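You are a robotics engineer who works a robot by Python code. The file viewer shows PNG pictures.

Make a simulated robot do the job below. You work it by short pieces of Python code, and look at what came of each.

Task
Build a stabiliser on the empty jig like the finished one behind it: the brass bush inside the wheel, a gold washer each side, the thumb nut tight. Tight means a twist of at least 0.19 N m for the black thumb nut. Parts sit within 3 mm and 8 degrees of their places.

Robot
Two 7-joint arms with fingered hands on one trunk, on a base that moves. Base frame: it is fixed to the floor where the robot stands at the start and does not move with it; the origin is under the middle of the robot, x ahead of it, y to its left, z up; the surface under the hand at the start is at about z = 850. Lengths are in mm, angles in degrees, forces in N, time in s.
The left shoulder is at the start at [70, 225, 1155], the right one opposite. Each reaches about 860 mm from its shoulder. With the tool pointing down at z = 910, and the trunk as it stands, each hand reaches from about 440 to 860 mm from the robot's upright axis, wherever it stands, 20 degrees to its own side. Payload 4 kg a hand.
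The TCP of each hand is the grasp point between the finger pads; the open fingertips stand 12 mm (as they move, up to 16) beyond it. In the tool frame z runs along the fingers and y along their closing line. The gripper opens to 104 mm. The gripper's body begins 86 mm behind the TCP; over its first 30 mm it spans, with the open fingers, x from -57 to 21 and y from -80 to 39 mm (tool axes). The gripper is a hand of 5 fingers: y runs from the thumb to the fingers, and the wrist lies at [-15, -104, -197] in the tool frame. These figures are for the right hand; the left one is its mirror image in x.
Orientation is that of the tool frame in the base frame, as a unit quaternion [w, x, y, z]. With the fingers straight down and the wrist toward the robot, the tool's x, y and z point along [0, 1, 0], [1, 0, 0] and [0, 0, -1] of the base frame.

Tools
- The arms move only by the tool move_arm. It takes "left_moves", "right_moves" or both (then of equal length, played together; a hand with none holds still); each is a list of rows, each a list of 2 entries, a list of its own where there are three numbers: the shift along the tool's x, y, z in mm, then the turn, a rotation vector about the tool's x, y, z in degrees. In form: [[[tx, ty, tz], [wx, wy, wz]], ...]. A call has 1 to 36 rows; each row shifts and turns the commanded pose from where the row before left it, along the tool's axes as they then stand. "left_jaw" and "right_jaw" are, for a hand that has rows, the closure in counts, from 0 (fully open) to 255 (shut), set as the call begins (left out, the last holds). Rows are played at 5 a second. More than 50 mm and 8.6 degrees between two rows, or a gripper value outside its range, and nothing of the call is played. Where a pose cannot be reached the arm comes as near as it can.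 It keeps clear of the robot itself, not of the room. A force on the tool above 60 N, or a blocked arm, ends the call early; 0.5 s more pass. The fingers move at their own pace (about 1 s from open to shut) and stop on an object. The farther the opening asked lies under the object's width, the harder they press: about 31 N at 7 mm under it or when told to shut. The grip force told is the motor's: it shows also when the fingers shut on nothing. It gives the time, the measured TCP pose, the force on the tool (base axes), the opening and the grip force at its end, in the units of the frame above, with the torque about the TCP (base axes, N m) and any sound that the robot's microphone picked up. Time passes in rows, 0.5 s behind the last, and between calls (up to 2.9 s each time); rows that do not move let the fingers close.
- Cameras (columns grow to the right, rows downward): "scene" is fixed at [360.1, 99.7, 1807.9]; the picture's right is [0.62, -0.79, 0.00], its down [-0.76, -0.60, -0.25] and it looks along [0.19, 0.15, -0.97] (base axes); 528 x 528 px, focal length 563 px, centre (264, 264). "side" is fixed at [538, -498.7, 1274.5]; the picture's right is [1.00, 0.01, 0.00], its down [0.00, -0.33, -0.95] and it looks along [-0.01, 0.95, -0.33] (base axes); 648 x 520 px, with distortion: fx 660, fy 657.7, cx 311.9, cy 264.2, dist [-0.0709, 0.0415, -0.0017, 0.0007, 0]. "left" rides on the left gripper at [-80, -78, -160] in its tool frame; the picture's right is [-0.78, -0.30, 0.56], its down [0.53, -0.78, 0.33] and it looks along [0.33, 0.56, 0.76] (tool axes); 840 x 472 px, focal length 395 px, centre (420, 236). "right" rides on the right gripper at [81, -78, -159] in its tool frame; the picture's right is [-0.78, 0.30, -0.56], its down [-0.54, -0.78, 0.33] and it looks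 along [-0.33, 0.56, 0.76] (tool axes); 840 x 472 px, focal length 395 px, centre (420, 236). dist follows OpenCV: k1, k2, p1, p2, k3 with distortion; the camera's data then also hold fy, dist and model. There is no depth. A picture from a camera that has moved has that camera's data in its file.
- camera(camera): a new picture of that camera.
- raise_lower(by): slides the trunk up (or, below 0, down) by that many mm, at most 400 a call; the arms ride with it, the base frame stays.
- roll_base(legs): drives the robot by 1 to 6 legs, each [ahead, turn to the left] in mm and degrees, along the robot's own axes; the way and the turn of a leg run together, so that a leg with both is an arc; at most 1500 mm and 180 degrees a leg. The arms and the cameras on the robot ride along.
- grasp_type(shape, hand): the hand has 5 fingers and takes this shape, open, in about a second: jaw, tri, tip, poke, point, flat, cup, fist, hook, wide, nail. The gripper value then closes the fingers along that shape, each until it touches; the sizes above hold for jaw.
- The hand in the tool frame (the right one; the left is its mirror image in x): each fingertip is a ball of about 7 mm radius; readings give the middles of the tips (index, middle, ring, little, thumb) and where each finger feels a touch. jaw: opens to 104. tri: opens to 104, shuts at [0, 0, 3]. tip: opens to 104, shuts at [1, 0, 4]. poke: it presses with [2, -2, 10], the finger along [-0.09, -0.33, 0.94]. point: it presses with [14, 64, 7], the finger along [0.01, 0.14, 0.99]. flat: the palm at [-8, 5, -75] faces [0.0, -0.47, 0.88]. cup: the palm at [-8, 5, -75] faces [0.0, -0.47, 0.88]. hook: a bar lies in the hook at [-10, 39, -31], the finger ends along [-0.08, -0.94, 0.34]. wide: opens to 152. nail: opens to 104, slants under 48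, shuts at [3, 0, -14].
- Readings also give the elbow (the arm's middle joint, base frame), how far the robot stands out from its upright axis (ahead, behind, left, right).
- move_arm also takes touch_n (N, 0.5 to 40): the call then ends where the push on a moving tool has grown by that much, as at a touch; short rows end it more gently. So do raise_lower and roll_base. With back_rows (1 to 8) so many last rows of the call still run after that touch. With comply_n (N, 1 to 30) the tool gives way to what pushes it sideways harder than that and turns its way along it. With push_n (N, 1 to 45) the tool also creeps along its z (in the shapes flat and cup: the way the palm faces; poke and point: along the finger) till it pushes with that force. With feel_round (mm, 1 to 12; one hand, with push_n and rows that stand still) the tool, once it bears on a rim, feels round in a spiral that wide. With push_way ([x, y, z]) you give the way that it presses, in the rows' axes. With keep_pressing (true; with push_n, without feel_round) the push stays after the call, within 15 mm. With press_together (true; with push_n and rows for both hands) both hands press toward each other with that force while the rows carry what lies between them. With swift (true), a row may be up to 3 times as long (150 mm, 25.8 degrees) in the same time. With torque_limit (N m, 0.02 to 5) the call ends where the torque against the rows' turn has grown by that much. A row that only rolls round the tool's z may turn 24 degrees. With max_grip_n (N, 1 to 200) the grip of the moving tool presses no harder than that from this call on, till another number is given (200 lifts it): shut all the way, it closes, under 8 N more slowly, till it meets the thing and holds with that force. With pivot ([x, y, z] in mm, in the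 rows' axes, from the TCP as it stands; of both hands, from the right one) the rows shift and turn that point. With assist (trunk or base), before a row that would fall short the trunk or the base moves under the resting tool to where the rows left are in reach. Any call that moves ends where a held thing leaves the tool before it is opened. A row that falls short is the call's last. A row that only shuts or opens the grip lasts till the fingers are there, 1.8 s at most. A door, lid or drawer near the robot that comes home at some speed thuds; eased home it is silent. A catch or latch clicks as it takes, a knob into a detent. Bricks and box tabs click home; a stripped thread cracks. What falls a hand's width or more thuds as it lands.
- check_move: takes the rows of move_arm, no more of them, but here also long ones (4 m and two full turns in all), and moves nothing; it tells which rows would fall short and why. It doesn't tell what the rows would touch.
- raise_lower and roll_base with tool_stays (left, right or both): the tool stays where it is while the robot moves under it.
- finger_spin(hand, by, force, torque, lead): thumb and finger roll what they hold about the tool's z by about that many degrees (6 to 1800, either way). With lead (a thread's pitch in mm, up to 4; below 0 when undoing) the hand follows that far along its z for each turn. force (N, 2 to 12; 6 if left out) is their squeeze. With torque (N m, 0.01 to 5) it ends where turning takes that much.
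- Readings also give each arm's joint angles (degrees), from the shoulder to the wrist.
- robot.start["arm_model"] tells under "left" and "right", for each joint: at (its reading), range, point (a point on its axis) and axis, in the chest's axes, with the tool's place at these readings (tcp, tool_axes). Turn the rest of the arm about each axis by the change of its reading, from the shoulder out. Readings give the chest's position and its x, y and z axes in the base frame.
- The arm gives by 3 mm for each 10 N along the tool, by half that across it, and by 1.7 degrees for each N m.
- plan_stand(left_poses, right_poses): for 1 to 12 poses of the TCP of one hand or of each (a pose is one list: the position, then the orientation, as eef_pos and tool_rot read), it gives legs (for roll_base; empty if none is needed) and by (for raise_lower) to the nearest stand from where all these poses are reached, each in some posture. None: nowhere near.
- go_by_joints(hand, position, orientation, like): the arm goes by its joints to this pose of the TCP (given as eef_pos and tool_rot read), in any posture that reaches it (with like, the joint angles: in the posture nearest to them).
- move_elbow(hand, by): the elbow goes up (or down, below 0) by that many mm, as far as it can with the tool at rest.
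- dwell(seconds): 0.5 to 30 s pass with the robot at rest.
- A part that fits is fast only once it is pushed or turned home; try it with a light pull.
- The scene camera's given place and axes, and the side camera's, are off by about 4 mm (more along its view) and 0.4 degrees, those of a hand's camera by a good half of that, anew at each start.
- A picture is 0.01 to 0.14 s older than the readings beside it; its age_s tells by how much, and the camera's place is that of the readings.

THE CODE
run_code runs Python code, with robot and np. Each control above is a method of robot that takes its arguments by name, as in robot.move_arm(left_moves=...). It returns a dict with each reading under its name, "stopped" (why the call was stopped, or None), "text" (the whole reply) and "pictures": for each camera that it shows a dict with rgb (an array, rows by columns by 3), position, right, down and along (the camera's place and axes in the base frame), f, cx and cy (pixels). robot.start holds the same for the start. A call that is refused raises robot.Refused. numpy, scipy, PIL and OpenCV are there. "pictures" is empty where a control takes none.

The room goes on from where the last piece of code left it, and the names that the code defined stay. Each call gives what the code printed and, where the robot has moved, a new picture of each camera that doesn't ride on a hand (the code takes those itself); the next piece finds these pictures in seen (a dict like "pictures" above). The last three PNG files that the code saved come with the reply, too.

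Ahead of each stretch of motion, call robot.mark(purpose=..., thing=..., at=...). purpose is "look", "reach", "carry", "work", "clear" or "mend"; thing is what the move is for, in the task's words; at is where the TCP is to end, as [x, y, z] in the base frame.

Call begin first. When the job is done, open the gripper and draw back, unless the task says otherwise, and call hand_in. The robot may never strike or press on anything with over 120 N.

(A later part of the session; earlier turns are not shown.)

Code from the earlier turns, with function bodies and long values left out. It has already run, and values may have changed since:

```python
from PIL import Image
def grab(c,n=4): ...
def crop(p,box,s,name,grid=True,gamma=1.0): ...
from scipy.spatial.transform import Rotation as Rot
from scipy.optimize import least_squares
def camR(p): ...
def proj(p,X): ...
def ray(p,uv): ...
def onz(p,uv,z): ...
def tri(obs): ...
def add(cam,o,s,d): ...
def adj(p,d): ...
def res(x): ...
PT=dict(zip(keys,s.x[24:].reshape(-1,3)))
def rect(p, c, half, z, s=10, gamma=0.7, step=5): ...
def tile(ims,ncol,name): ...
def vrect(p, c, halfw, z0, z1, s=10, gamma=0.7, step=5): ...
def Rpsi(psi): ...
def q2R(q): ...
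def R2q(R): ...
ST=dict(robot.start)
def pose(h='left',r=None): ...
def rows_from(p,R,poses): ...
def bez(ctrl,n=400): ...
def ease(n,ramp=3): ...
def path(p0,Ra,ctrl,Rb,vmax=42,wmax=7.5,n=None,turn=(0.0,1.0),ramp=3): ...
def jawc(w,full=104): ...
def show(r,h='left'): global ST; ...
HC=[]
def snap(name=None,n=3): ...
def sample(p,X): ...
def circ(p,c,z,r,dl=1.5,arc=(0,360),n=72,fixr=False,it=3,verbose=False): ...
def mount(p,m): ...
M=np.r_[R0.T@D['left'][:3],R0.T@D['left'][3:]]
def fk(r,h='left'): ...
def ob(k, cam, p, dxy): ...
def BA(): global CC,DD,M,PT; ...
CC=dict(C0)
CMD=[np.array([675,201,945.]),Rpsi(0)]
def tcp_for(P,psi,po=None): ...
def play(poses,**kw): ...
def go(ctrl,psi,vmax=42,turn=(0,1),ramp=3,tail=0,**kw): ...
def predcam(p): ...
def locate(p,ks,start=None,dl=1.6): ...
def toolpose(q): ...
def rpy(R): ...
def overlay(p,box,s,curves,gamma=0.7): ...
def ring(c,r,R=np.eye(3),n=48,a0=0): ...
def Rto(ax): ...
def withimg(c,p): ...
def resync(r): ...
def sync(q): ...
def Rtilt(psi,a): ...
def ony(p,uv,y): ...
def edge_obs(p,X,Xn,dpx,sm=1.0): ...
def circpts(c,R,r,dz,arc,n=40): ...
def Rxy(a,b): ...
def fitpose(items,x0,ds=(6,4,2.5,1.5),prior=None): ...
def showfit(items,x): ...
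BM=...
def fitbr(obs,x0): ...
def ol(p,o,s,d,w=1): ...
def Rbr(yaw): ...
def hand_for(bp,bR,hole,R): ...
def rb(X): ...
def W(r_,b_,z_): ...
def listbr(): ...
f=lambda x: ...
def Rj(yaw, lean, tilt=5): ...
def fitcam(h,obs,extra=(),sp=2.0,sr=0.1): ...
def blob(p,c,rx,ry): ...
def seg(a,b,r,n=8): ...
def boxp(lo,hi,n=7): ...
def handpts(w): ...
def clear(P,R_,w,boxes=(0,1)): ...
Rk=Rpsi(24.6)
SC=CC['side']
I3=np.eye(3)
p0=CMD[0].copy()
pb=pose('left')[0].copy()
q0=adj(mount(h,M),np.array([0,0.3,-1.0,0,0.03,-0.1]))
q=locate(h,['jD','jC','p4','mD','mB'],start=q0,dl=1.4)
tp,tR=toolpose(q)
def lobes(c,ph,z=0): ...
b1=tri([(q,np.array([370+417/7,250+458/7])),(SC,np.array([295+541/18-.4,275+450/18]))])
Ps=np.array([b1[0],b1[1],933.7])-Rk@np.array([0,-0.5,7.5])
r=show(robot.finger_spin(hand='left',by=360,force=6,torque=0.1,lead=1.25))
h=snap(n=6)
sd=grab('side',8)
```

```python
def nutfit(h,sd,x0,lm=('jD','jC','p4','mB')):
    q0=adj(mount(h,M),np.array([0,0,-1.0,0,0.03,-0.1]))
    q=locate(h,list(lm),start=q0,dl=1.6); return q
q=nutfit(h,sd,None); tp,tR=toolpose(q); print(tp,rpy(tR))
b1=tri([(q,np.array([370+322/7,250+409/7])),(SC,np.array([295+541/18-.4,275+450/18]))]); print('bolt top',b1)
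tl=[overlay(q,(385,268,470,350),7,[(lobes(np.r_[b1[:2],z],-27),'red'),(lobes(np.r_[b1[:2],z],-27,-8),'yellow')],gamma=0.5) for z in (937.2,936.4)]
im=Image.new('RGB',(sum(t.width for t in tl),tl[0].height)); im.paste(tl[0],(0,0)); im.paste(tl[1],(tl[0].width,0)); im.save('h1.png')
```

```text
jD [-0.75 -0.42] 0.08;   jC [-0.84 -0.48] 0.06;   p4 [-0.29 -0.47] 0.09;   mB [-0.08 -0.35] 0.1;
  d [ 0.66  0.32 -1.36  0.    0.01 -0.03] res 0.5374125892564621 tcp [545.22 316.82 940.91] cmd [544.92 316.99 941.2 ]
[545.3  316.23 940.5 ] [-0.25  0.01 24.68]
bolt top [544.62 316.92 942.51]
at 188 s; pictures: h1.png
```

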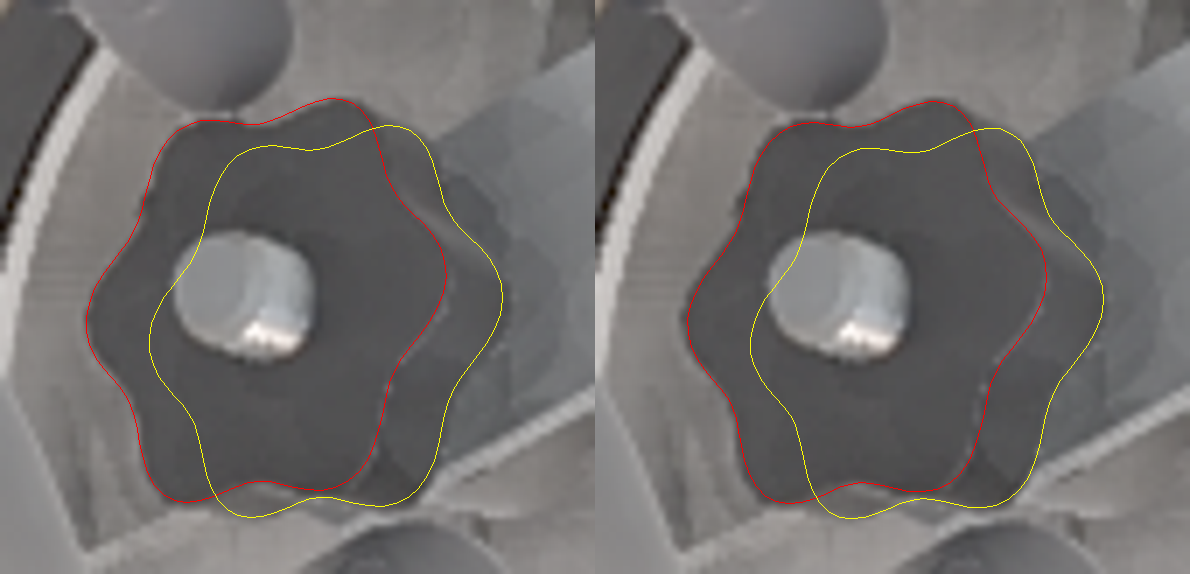

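```python
r=show(robot.finger_spin(hand='left',by=1100,force=6,torque=0.1,lead=1.75))
h=snap(n=6); crop(h,(370,250,520,380),7,'h.png',gamma=0.55)
sd=grab('side',8); crop(sd,(295,275,355,330),18,'sd.png',gamma=0.6)
q=nutfit(h,sd,None); tp,tR=toolpose(q); print(tp,rpy(tR))
```

```text
t 247.5 stop None | pos [545.4 317.9 938.3] rpy [-0.16  0.03 24.65] F [0.0, 2.1, 0.4] T [0.01, 0.01, -0.02] w 36.7 gf 0.1
    left_mean force: [0.36, -0.04, 0.02]
    left_fingertips: [[-3.4, 24.3, 4.5], [8.5, -3.7, -52.8], [24.8, -6.3, -59.4], [35.6, -8.0, -64.5], [6.2, -23.4, 1.7]]
    left_touch: [-, -, -, -, [0.0, -29.2, 1.4]]
    fingers rolled: 1104.0
    strokes: 29
   jD [-1.02 -0.51] 0.09;   jC [-1.41 -0.65] 0.04;   p4 [-0.72 -0.13] 0.12;   mB [-1.18 -1.11] 0.08;
  d [ 0.68  0.31 -0.36  0.01  0.01 -0.04] res 0.8292104365643809 tcp [544.74 317.72 937.61] cmd [544.92 316.99 941.2 ]
[544.98 317.08 937.23] [-0.26  0.   24.63]
at 248 s; pictures: scene, side, h.png, sd.png
```

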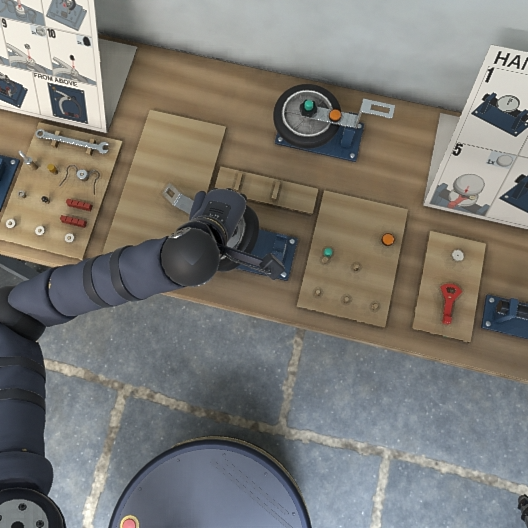

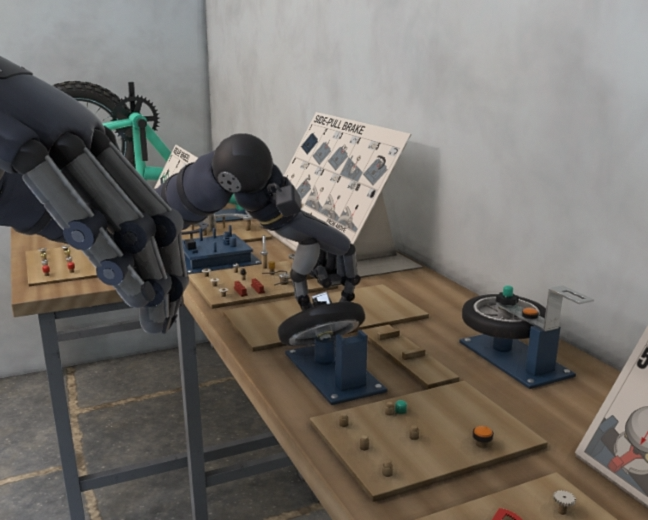

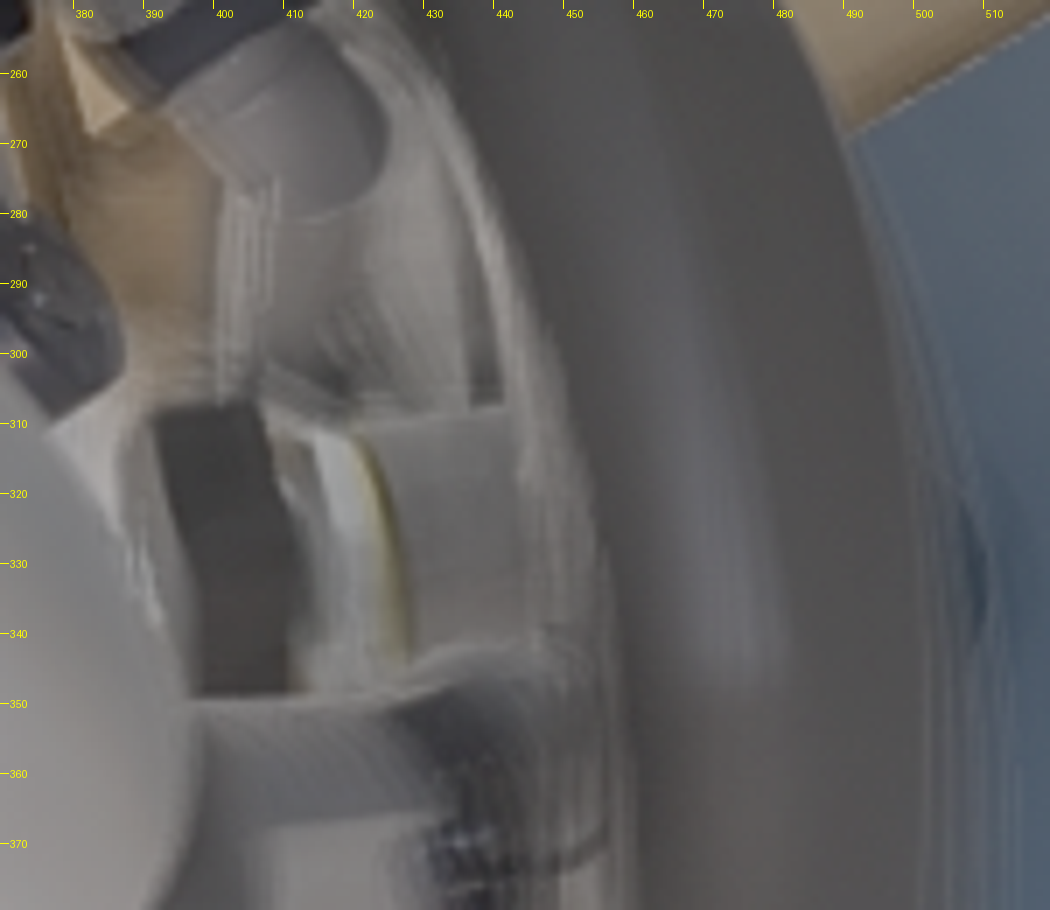

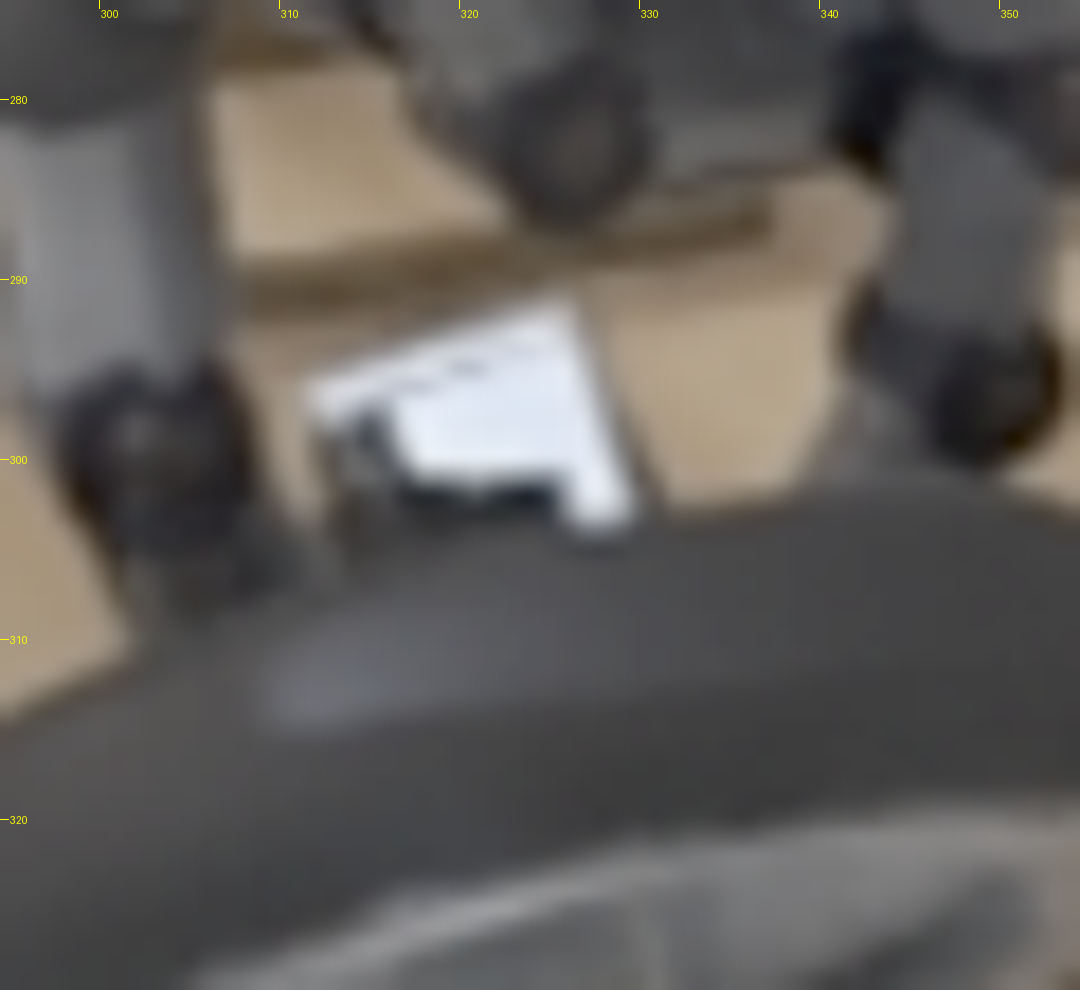

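```python
h=snap(n=5); sd=grab('side',6); sc=grab('scene',6)
Image.fromarray(h['rgb']).resize((1680,944),Image.BICUBIC).save('h0.png')
crop(sd,(240,240,410,410),6,'sd.png',gamma=0.6)
crop(sc,(130,150,320,310),6,'sc.png',gamma=0.7)
r=robot.camera(camera='side'); print(r['text'][:1500])
```

```text
taken
at 248 s; pictures: h0.png, sd.png, sc.png
```

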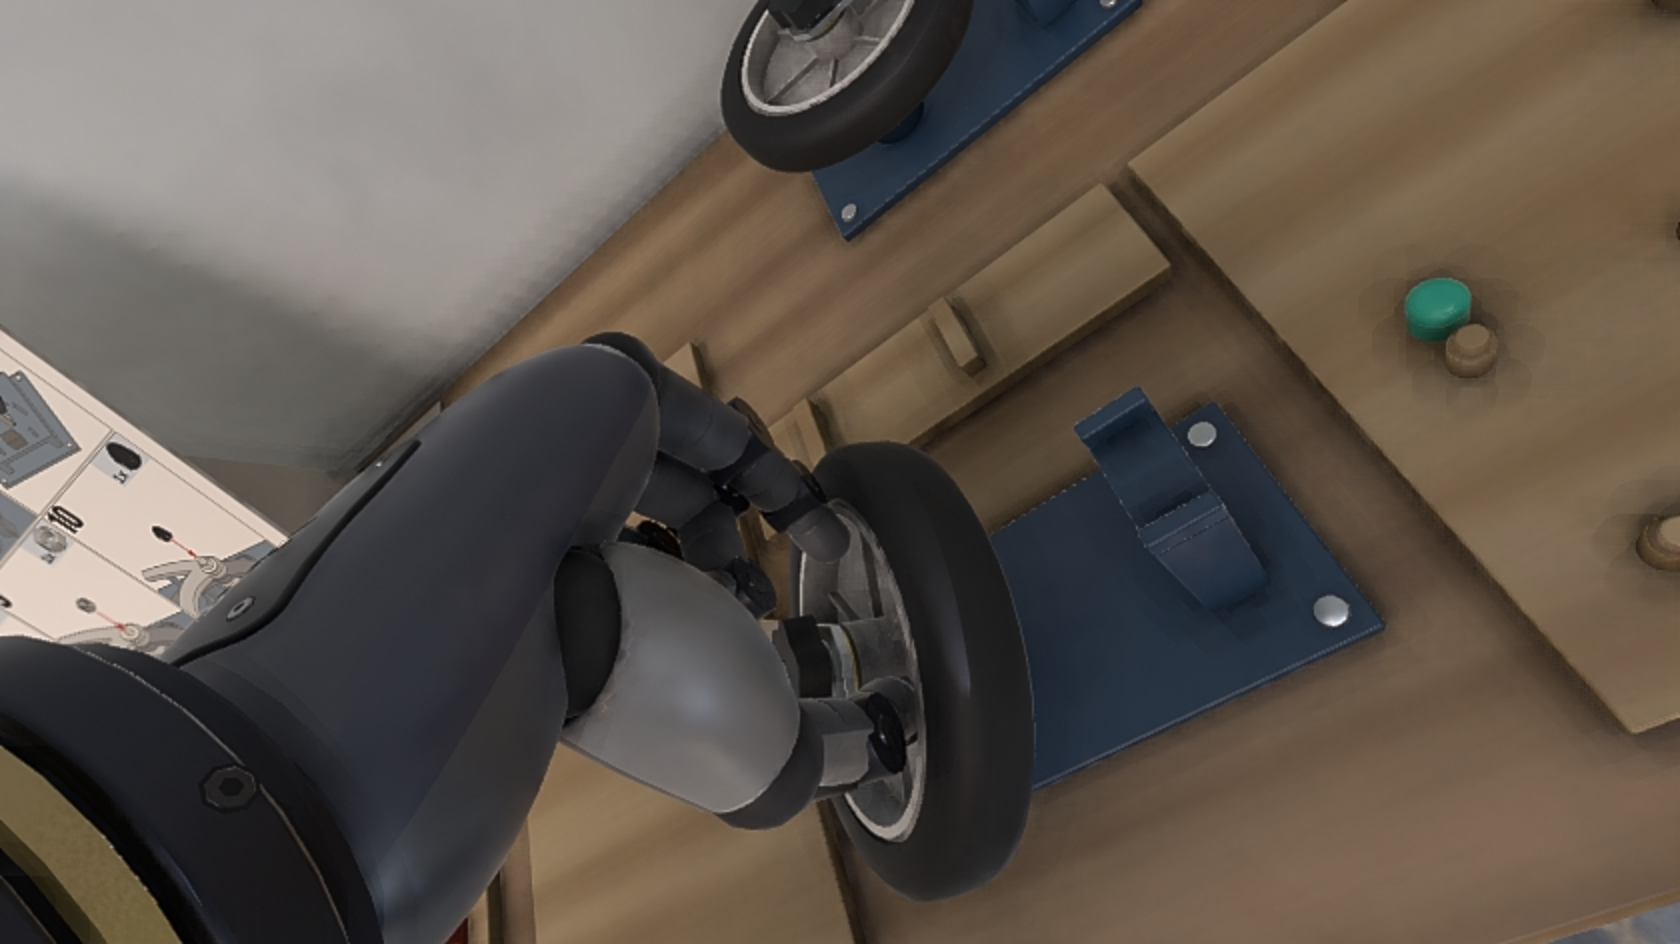

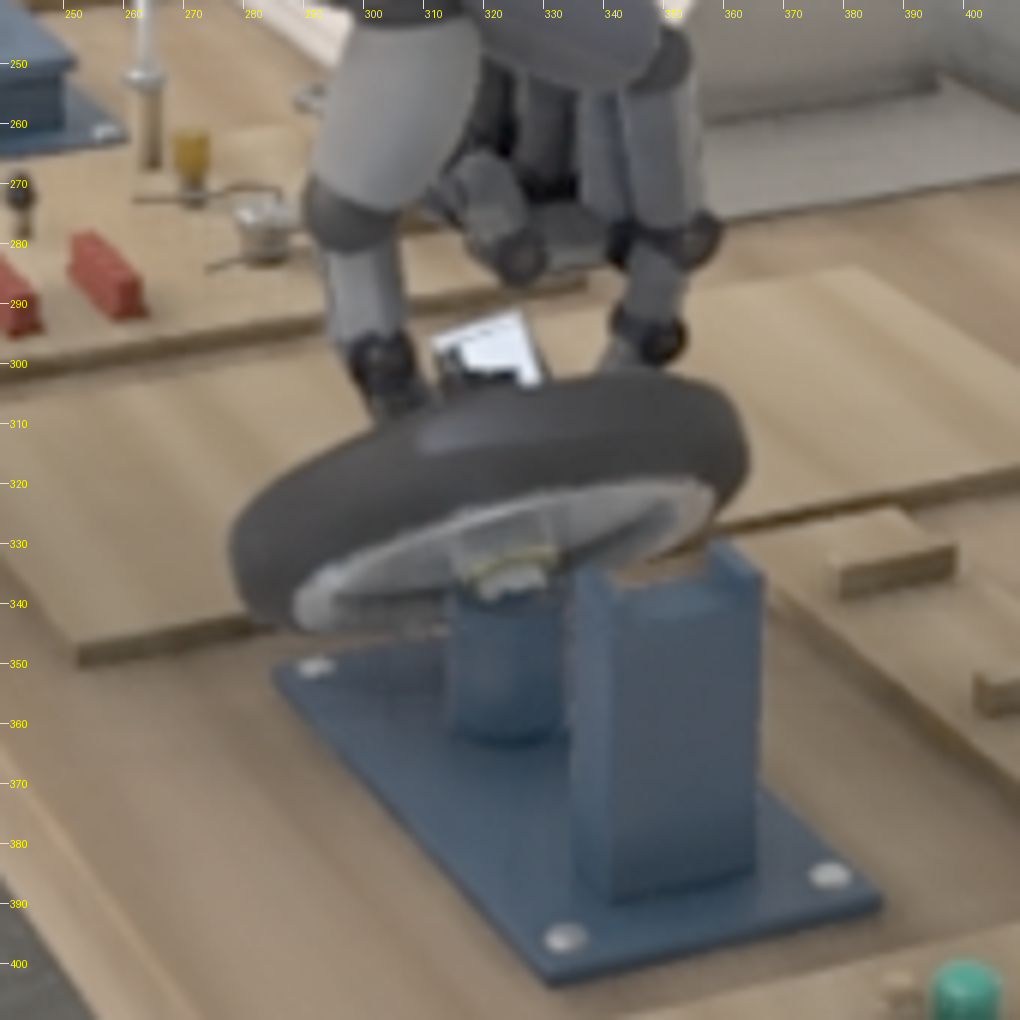

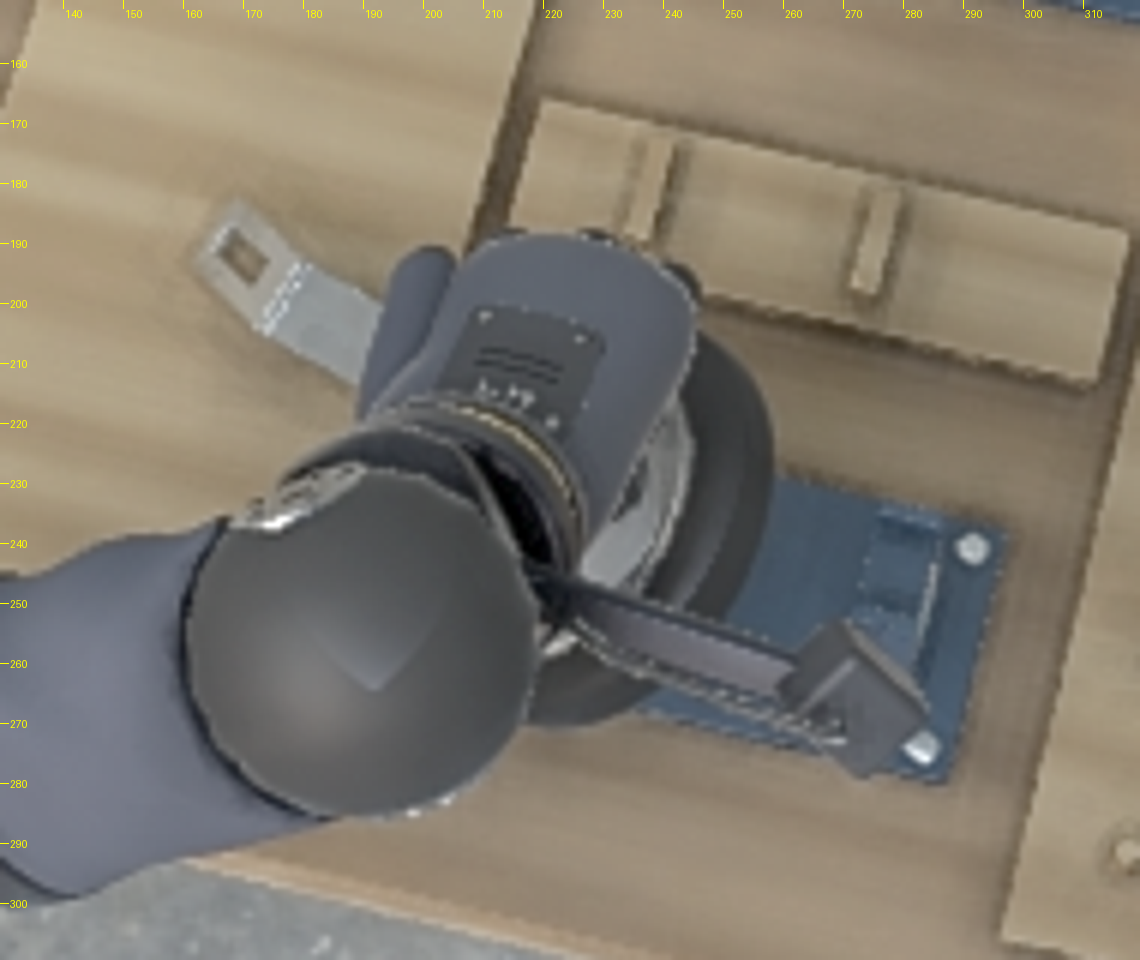

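```python
q=nutfit(h,sd,None); tp,tR=toolpose(q); print(tp,rpy(tR))
crop(h,(375,210,530,460),4,'h.png',gamma=0.5)
crop(sd,(272,285,372,355),12,'sd.png',gamma=0.5)
crop(sc,(150,175,205,225),20,'sc.png',gamma=0.8)
print(ST['left_fingertips'],ST['left_touch'])
print(len(HC),[ (i,np.round(p['tcp'])) for i,p in list(enumerate(HC))[-14:]])
```

```text
jD [-1.19 -0.65] 0.1;   jC [-1.45 -0.73] 0.04;   p4 [-0.71 -0.23] 0.12;   mB [-1.16 -1.08] 0.1;
  d [ 0.88  0.44 -0.57  0.01  0.01 -0.04] res 1.0135164968713752 tcp [545.04 317.84 937.4 ] cmd [544.92 316.99 941.2 ]
[545.23 317.23 937.03] [-0.25 -0.   24.65]
[[-3.4, 24.3, 4.5], [8.5, -3.7, -52.8], [24.8, -6.3, -59.4], [35.6, -8.0, -64.5], [6.2, -23.4, 1.7]] [None, None, None, None, [0.0, -29.2, 1.4]]
66 [(52, array([601., 217., 997.])), (53, array([601., 216., 987.])), (54, array([600., 217., 968.])), (55, array([598., 217., 969.])), (56, array([692., 157., 898.])), (57, array([693., 158., 870.])), (58, array([545., 318., 983.])), (59, array([548., 317., 960.])), (60, array([547., 316., 951.])), (61, array([546., 315., 953.])), (62, array([548., 317., 954.])), (63, array([546., 316., 941.])), (64, array([545., 318., 938.])), (65, array([545., 318., 938.]))]
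at 248 s; pictures: h.png, sd.png, sc.png
```

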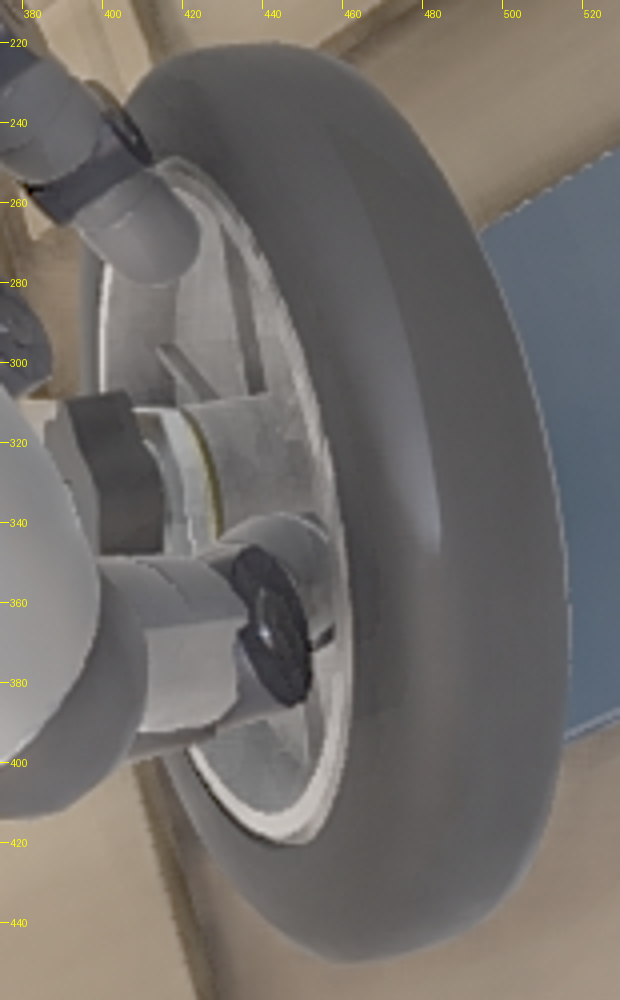

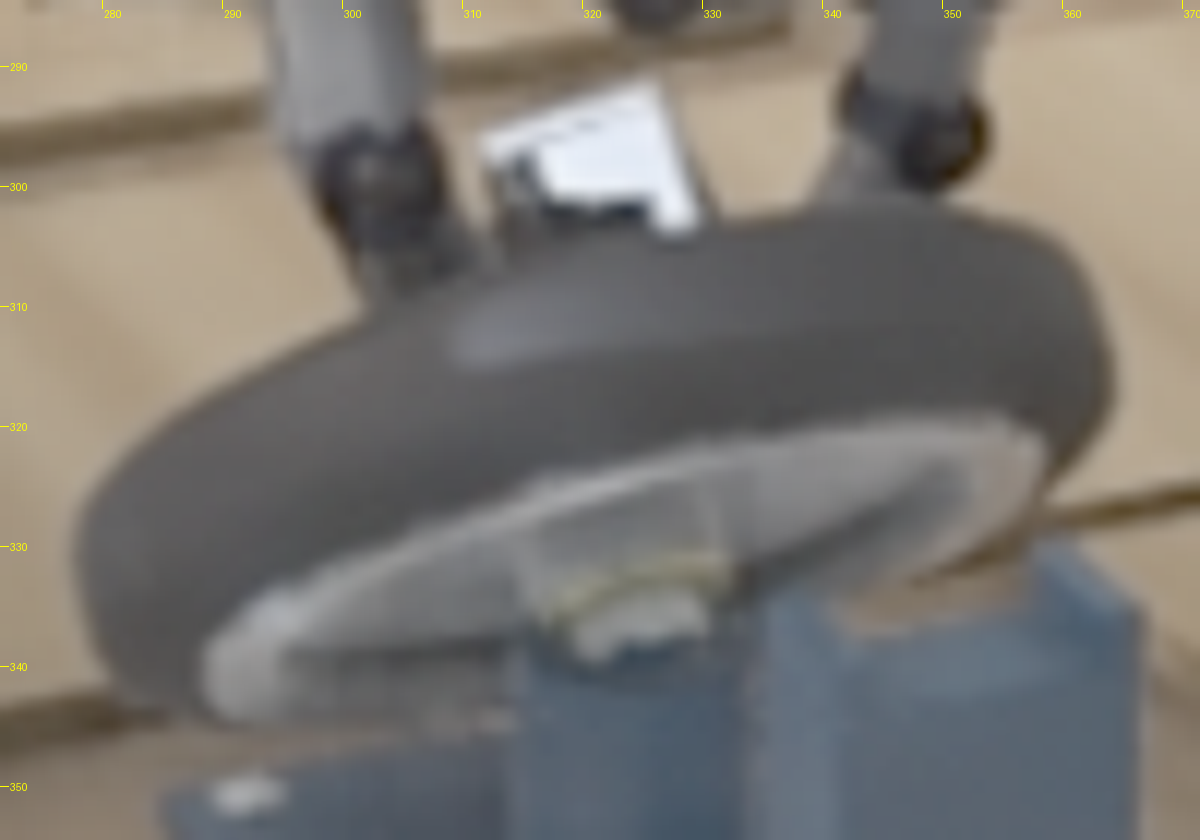

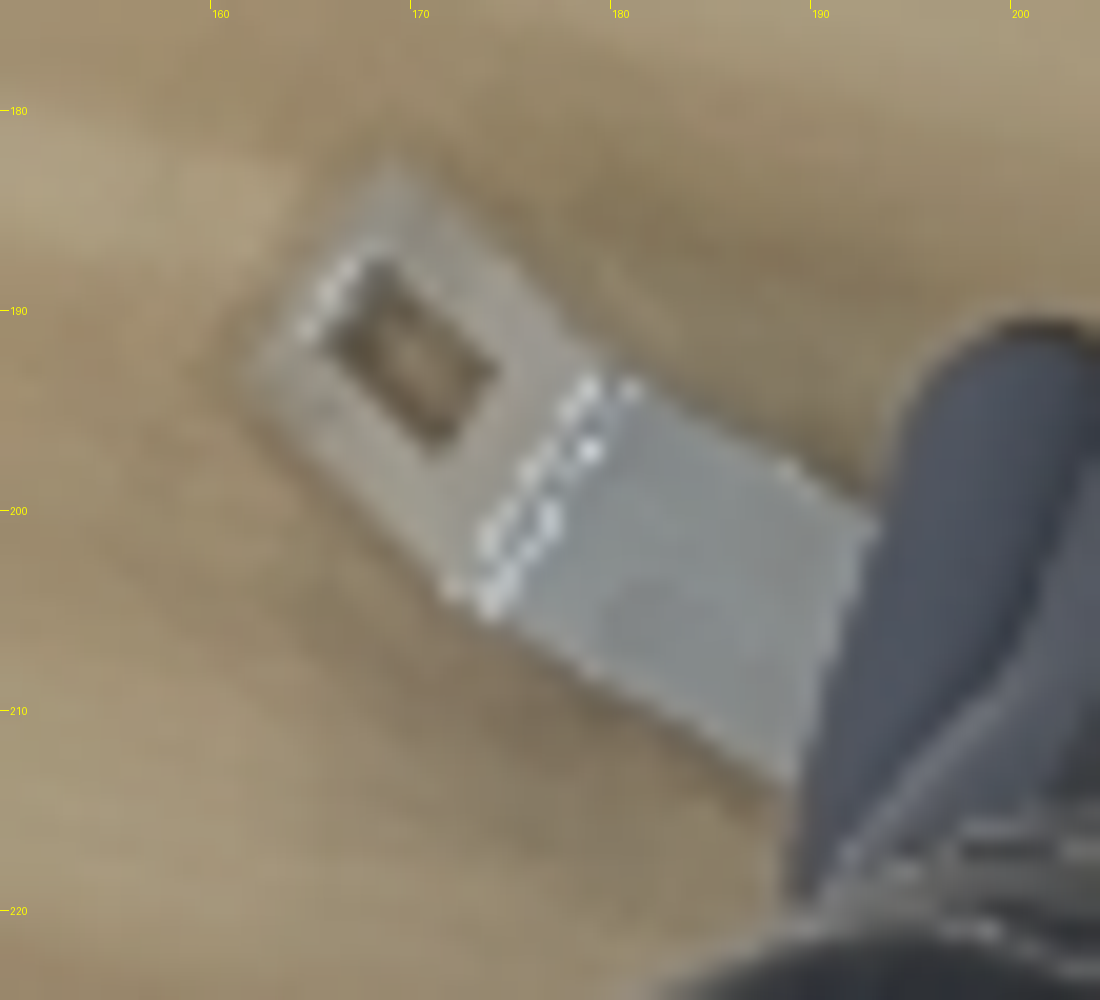

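```python
hh=HC[58]
qq=fitcam(hh,[(PT['jD'],np.array([1342,638])/2),(PT['jC'],np.array([1229,481])/2),(PT['mD'],np.array([1139,76])/2),(PT['mB'],np.array([897,263])/2),(PT['p4'],np.array([1464,409])/2),(PT['p1'],np.array([1637,581])/2)],sp=3,sr=0.12)
for z in (908,910,912,914):
    print(z,circ(qq,[544.8,317.3],z,42.5,2.5,arc=(150,270)), circ(qq,[544.8,317.3],z,42.5,2.5,arc=(-30,60))[1])
th=np.radians(np.arange(0,361,4))
def rg(c,R_,r,z): return np.array(c)+np.stack([r*np.cos(th),r*np.sin(th),np.full(len(th),z)],1)@R_.T
C0=np.array([544.8,317.3,920.3])
overlay(qq,(410,225,620,450),5,[(rg(C0,I3,43,-9.5),'red'),(rg(C0,I3,40,-9.5),'red'),(rg(C0,I3,57,-20),'yellow'),(rg(C0,I3,57,-14),'cyan')],gamma=0.55).save('h1.png')
overlay(withimg(SC,seen['side']) ,(450,275,570,350),9,[(rg(np.array([800.5,357.7,920.3]),I3,43,-9.5),'red'),(rg(np.array([800.5,357.7,920.3]),I3,57,-20),'yellow'),(rg(np.array([800.5,357.7,920.3]),I3,50,-31),'cyan')],gamma=0.55).save('h2.png')
```

```text
d [-0.12  0.03 -1.55 -0.02  0.08  0.02] res [ 0.   0.6 -0.5 -0.1  0.2  0.3 -0.   0.1  0.4 -0.2 -0.1 -0.3]
908 (array([547.02, 319.55, 908.  ]), np.float64(45.12417134145151), 0.0494710785563192) 42.36337879374372
910 (array([546.66, 318.6 , 910.  ]), np.float64(44.73619261118992), 0.05387302300493001) 42.013979743840544
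912 (array([548.21, 320.27, 912.  ]), np.float64(44.8082482222779), 0.1782834849321725) 41.66824748611079
914 (array([547.94, 319.32, 914.  ]), np.float64(44.477937061923754), 0.19320115119374617) 48.745508717115044
at 248 s; pictures: h1.png, h2.png
```

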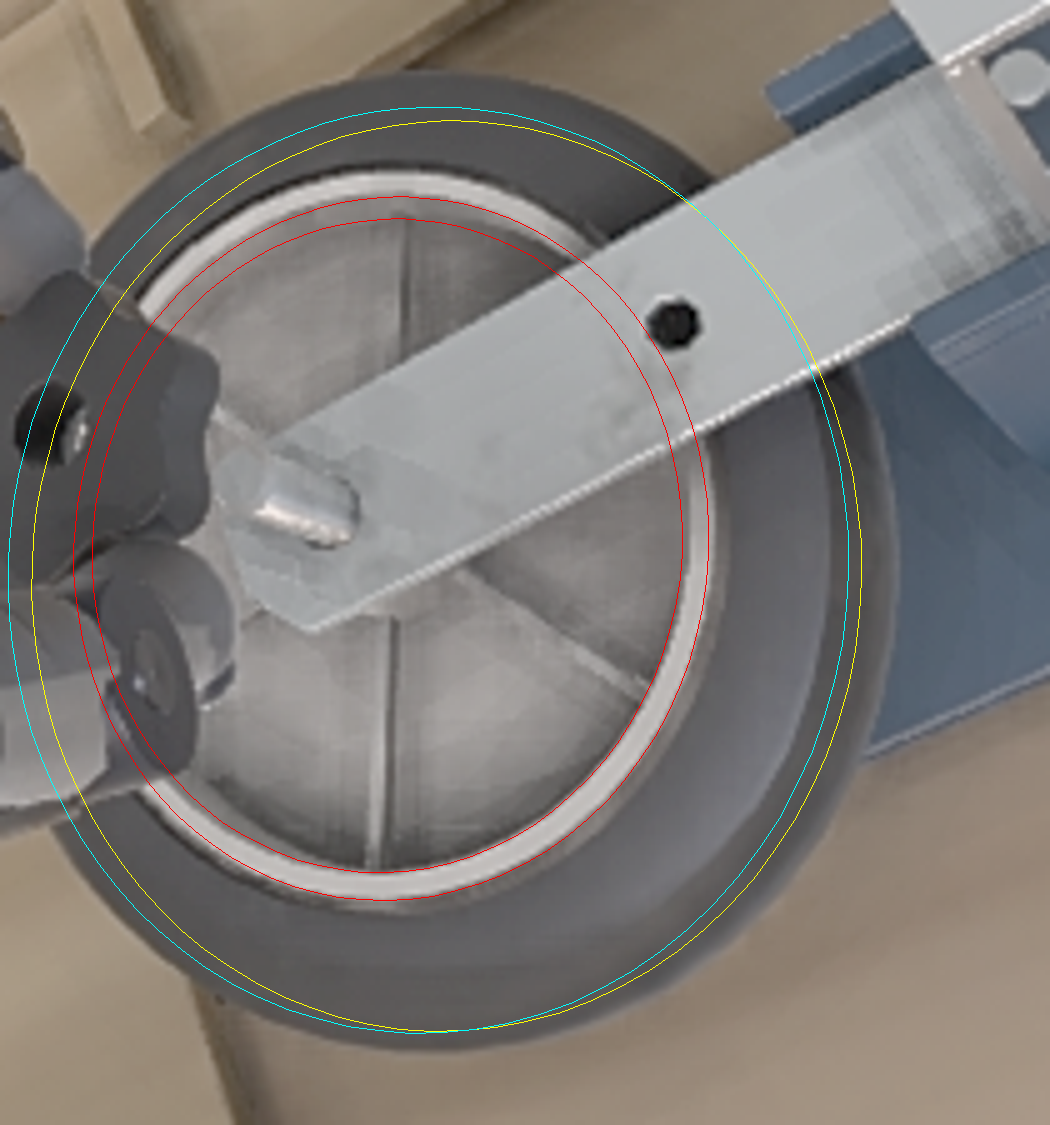

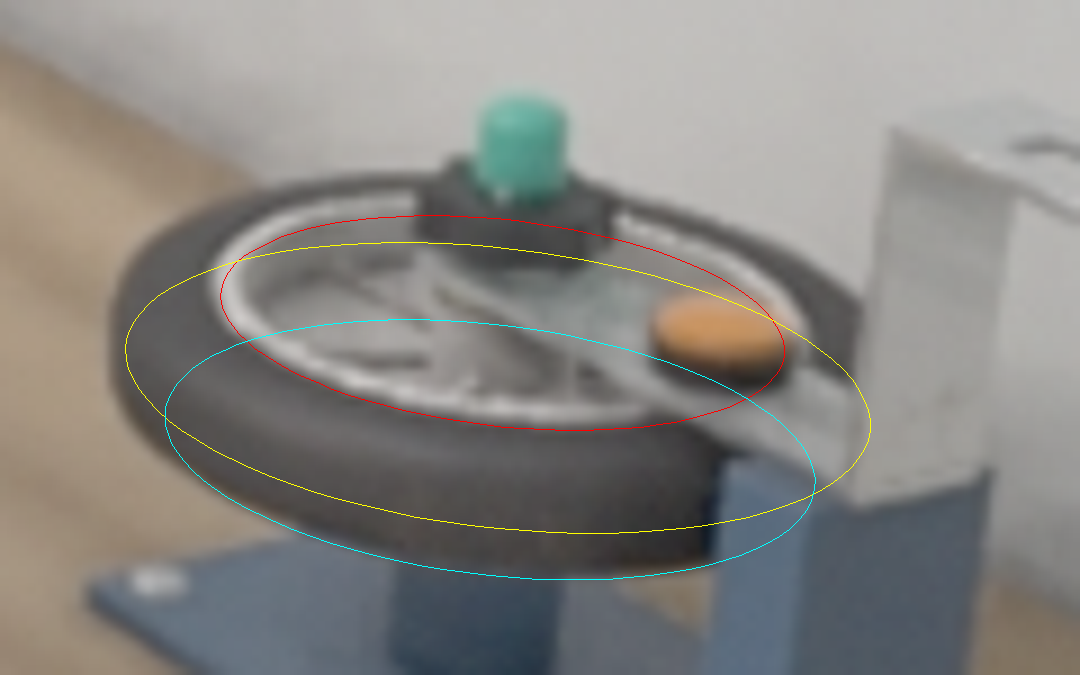

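```python
def fitasm(pts,circs,x0,R0_):
    thc=np.radians(np.arange(0,360,1.0))
    def f(x):
        R_=Rot.from_rotvec(np.radians(x[3:])).as_matrix()@R0_; out=[]
        for p,X,uv,w in pts: out+=list((proj(p,x[:3]+R_@np.array(BM[X] if isinstance(X,str) else X))-uv)*w)
        for p,r_,z_,uvs,w in circs:
            P=proj(p,x[:3]+np.stack([r_*np.cos(thc),r_*np.sin(thc),np.full(len(thc),z_)],1)@R_.T)
            for uv in uvs:
                d=np.linalg.norm(P-uv,axis=1); i=d.argmin(); t=P[(i+1)%360]-P[i-1]; t/=np.linalg.norm(t); out.append(w*(t[0]*(uv-P[i])[1]-t[1]*(uv-P[i])[0]))
        return np.array(out)
    s=least_squares(f,np.r_[x0,0,0,0],loss='soft_l1',diff_step=1e-3,x_scale=1); R_=Rot.from_rotvec(np.radians(s.x[3:])).as_matrix()@R0_
    print('hole',s.x[:3],'ZYX',Rot.from_matrix(R_).as_euler('ZYX',degrees=True),'axis',R_[:,2],'res',np.round(s.fun,1)); return s.x[:3],R_
SN=CC['scene']
pts=ol(SN,np.array([150,175]),20,{'tFR':(395,150),'tBR':(235,375),'tFL':(600,365),'tBL':(460,590)},1.5)+ol(SC,np.array([272-.4,285]),12,{'tFL':(655,78),'tBL':(477,140)},1.5)
oh=np.array([375,210]); osd=np.array([272-.4,285])
circs=[(q,44.5,-8,[oh+np.array(v)/4 for v in [(175,155),(240,205),(305,360),(342,520),(352,640),(340,780),(295,844),(230,812),(98,330),(100,280)]],0.7),
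       (SC,44.5,-30,[osd+np.array(v)/12 for v in [(203,675),(280,590),(450,510),(640,455),(850,418),(1000,412),(1047,450),(1000,540),(300,727)]],1.5)]
ap,aR=fitasm(pts,circs,np.array([537,345,915.]),Rot.from_euler('ZY',[100,38],degrees=True).as_matrix())
def drawasm(p,box,s,ap,aR,name,gamma=0.55):
    L=lambda ks: np.array([ap+aR@np.array(BM[k] if isinstance(k,str) else k) for k in ks])
    overlay(p,box,s,[(rg(ap,aR,44.5,-8),'red'),(rg(ap,aR,44.5,-30),'magenta'),(rg(ap,aR,60,-19),'yellow'),(rg(ap,aR,15,11.5),'cyan'),(rg(ap,aR,15,3.5),'cyan'),(rg(ap,aR,7,-39.3),'lime'),(rg(ap,aR,12,-34),'orange'),
      (L([(-5,-11.6,0),'iF','tFL','tFR','tBR','tBL','iB',(-5,11.6,0)]),'lime'),(L(['tFL','tBL']),'lime')],gamma=gamma).save(name)
drawasm(q,(330,200,540,470),4,ap,aR,'h.png'); drawasm(withimg(SC,sd),(272,280,372,370),11,ap,aR,'sd.png'); drawasm(withimg(SN,sc),(150,170,300,290),7,ap,aR,'sc.png')
for k in ['lF','lB','tFR','tBR',(0,0,-39.3),(0,0,-34),(7,0,-39.3),(12,0,-34),(60,0,-25),(0,0,11.5),(0,0,-19)]: print(k,ap+aR@np.array(BM[k] if isinstance(k,str) else k))
for v in (ST['left_fingertips'][0],ST['left_fingertips'][4],ST['left_touch'][4]): X=aR.T@(tp+tR@(np.array(v)+[0,0.5,4])-ap); print(X,np.hypot(*X[:2]))
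```

```text
hole [535.65 333.18 917.89] ZYX [ 76.87  37.29 -23.58] axis [-0.26  0.63  0.73] res [-0.6  0.6  0.7  0.   1.   0.5  0.3  0.5 -0.2 -1.6  0.4 -2.5  1.3  0.9  0.3  0.5  0.3  0.5  1.2  2.   2.8  2.9 -5.1 -1.7 -0.5  0.2 -0.2 -3.7 -5.6
 -4.4 -2.6]
lF [563.7  401.34 864.87]
lB [541.72 400.7  857.48]
tFR [557.14 477.11 877.78]
tBR [535.16 476.47 870.39]
(0, 0, -39.3) [546.   308.36 889.23]
(0, 0, -34) [544.61 311.71 893.09]
(7, 0, -39.3) [547.27 313.78 884.99]
(12, 0, -34) [546.78 321.01 885.82]
(60, 0, -25) [553.08 363.88 863.31]
(0, 0, 11.5) [532.62 340.45 926.27]
(0, 0, -19) [540.66 321.18 904.03]
[ -7.16 -34.94  -6.58] 35.6690725300423
[-26.03   9.37   0.86] 27.665974621601702
[-32.95  12.03  -3.28] 35.082251608164064
at 248 s; pictures: h.png, sd.png, sc.png
```

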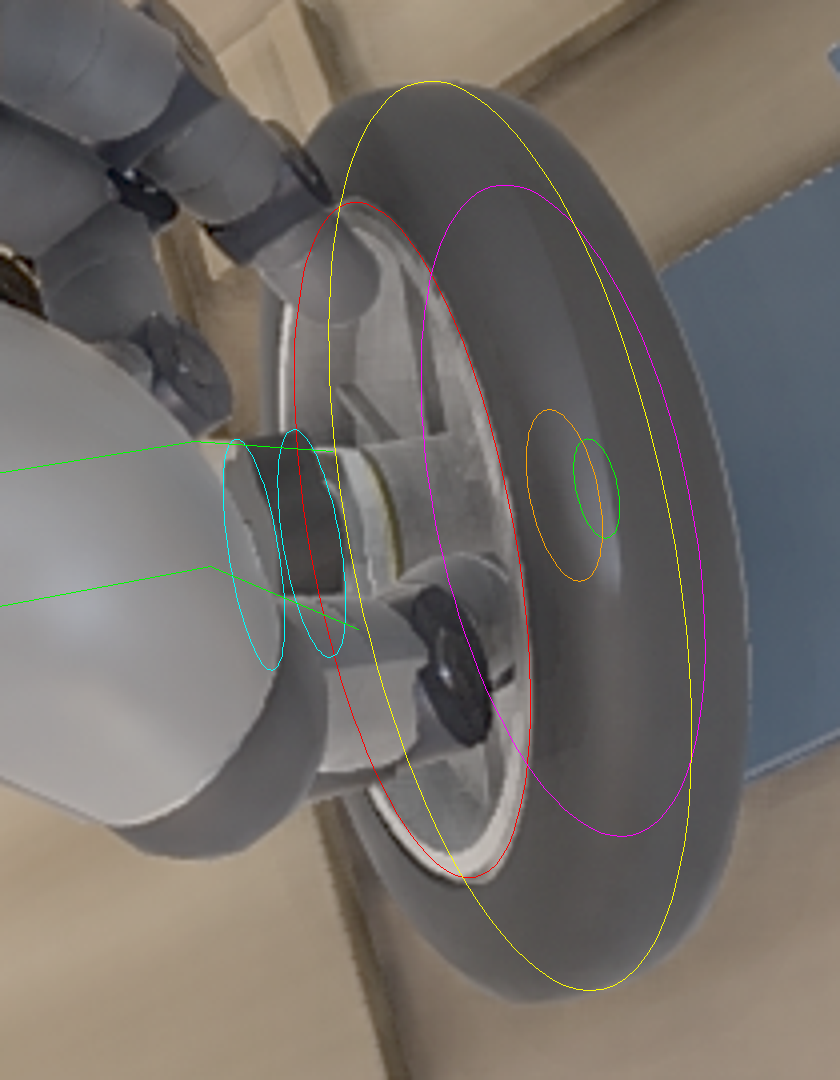

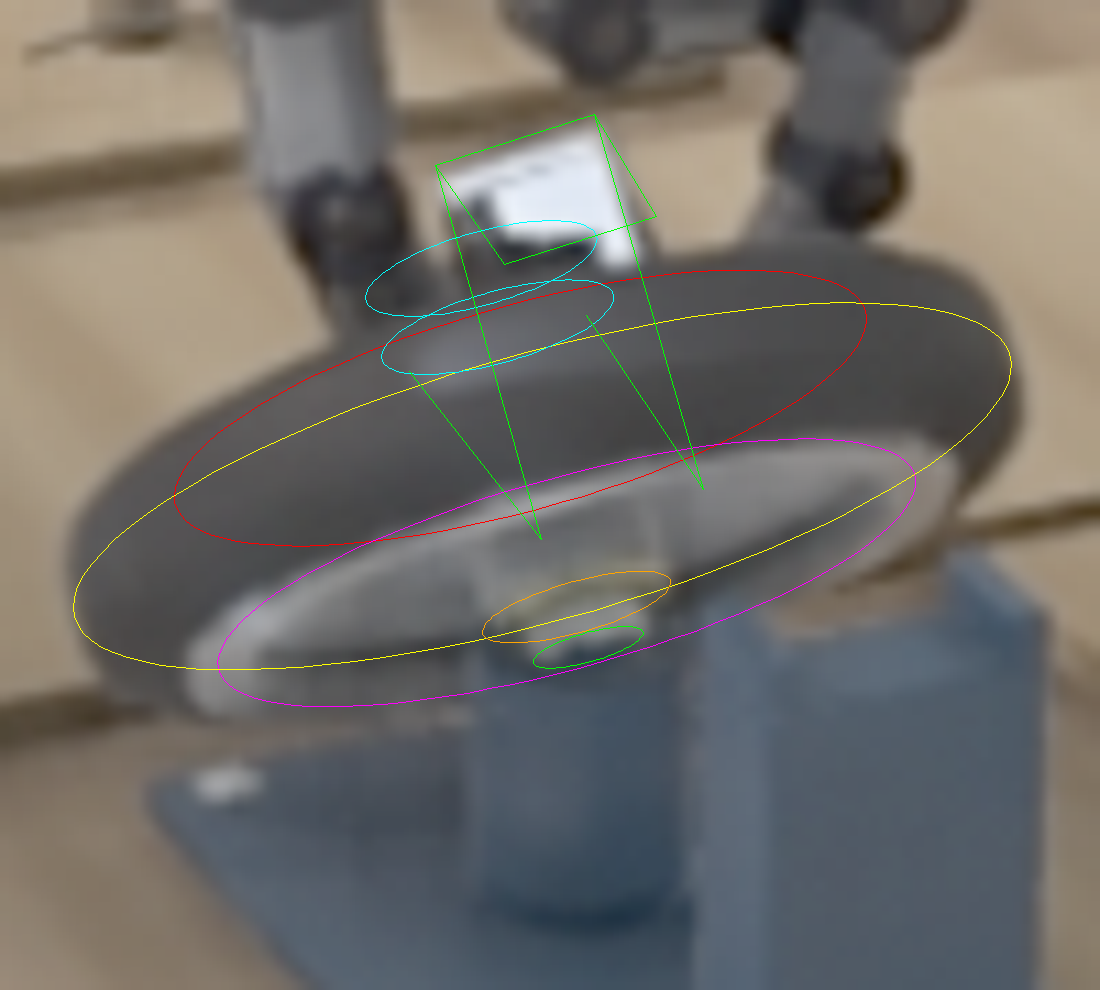

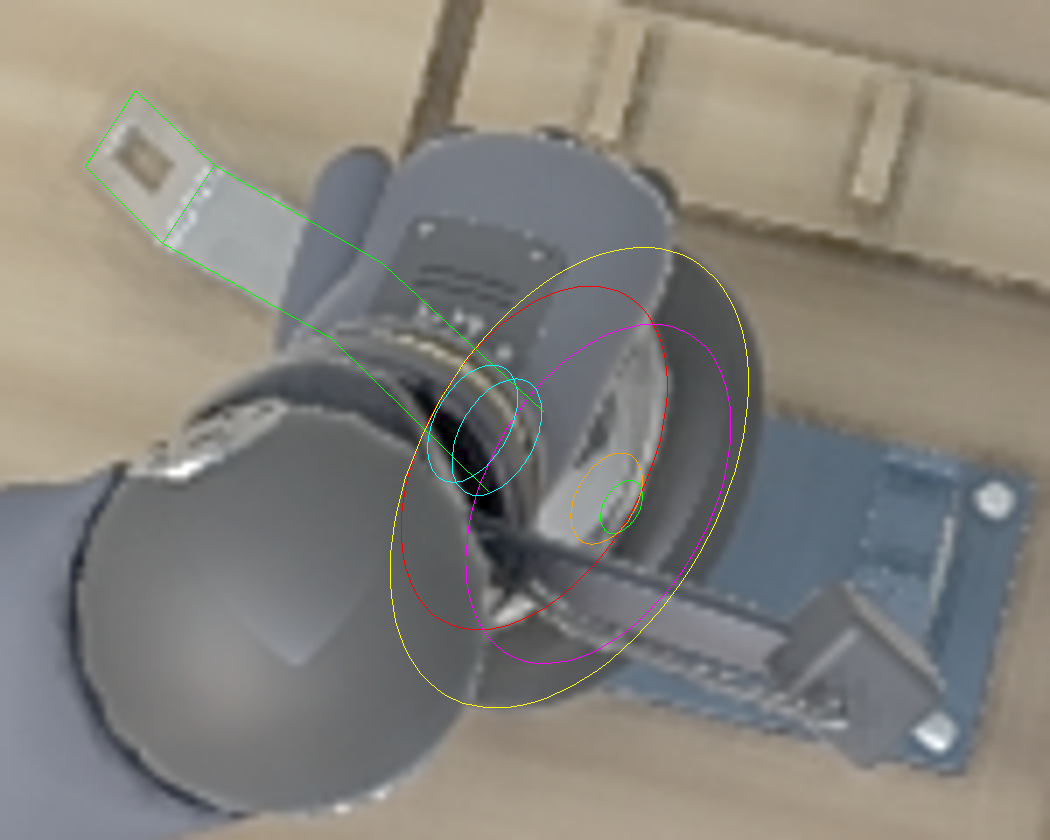

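```python
import linecache
ks=[k for k in linecache.cache.keys() if not k.endswith('.py')]
print(len(ks),ks[:3],ks[-3:])
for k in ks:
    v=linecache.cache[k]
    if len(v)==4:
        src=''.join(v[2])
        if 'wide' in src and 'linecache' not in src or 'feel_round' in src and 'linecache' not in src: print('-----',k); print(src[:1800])
```

```text
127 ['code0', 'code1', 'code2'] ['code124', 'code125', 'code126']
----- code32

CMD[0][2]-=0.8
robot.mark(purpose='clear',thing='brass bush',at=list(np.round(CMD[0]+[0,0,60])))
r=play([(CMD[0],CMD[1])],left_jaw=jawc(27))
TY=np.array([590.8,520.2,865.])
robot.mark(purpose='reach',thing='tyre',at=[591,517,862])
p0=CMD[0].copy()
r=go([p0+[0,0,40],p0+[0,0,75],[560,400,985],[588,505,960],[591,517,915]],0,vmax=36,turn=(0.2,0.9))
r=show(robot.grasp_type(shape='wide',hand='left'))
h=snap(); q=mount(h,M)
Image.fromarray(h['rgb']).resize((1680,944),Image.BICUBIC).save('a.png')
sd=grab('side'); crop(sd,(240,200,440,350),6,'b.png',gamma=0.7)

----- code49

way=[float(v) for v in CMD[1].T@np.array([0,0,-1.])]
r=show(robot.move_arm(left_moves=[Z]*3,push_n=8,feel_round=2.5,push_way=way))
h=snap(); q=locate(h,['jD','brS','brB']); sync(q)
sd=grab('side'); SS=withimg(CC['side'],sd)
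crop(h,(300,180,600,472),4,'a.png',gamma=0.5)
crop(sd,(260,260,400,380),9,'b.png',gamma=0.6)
at 248 s; pictures: none, as the robot has not moved
```

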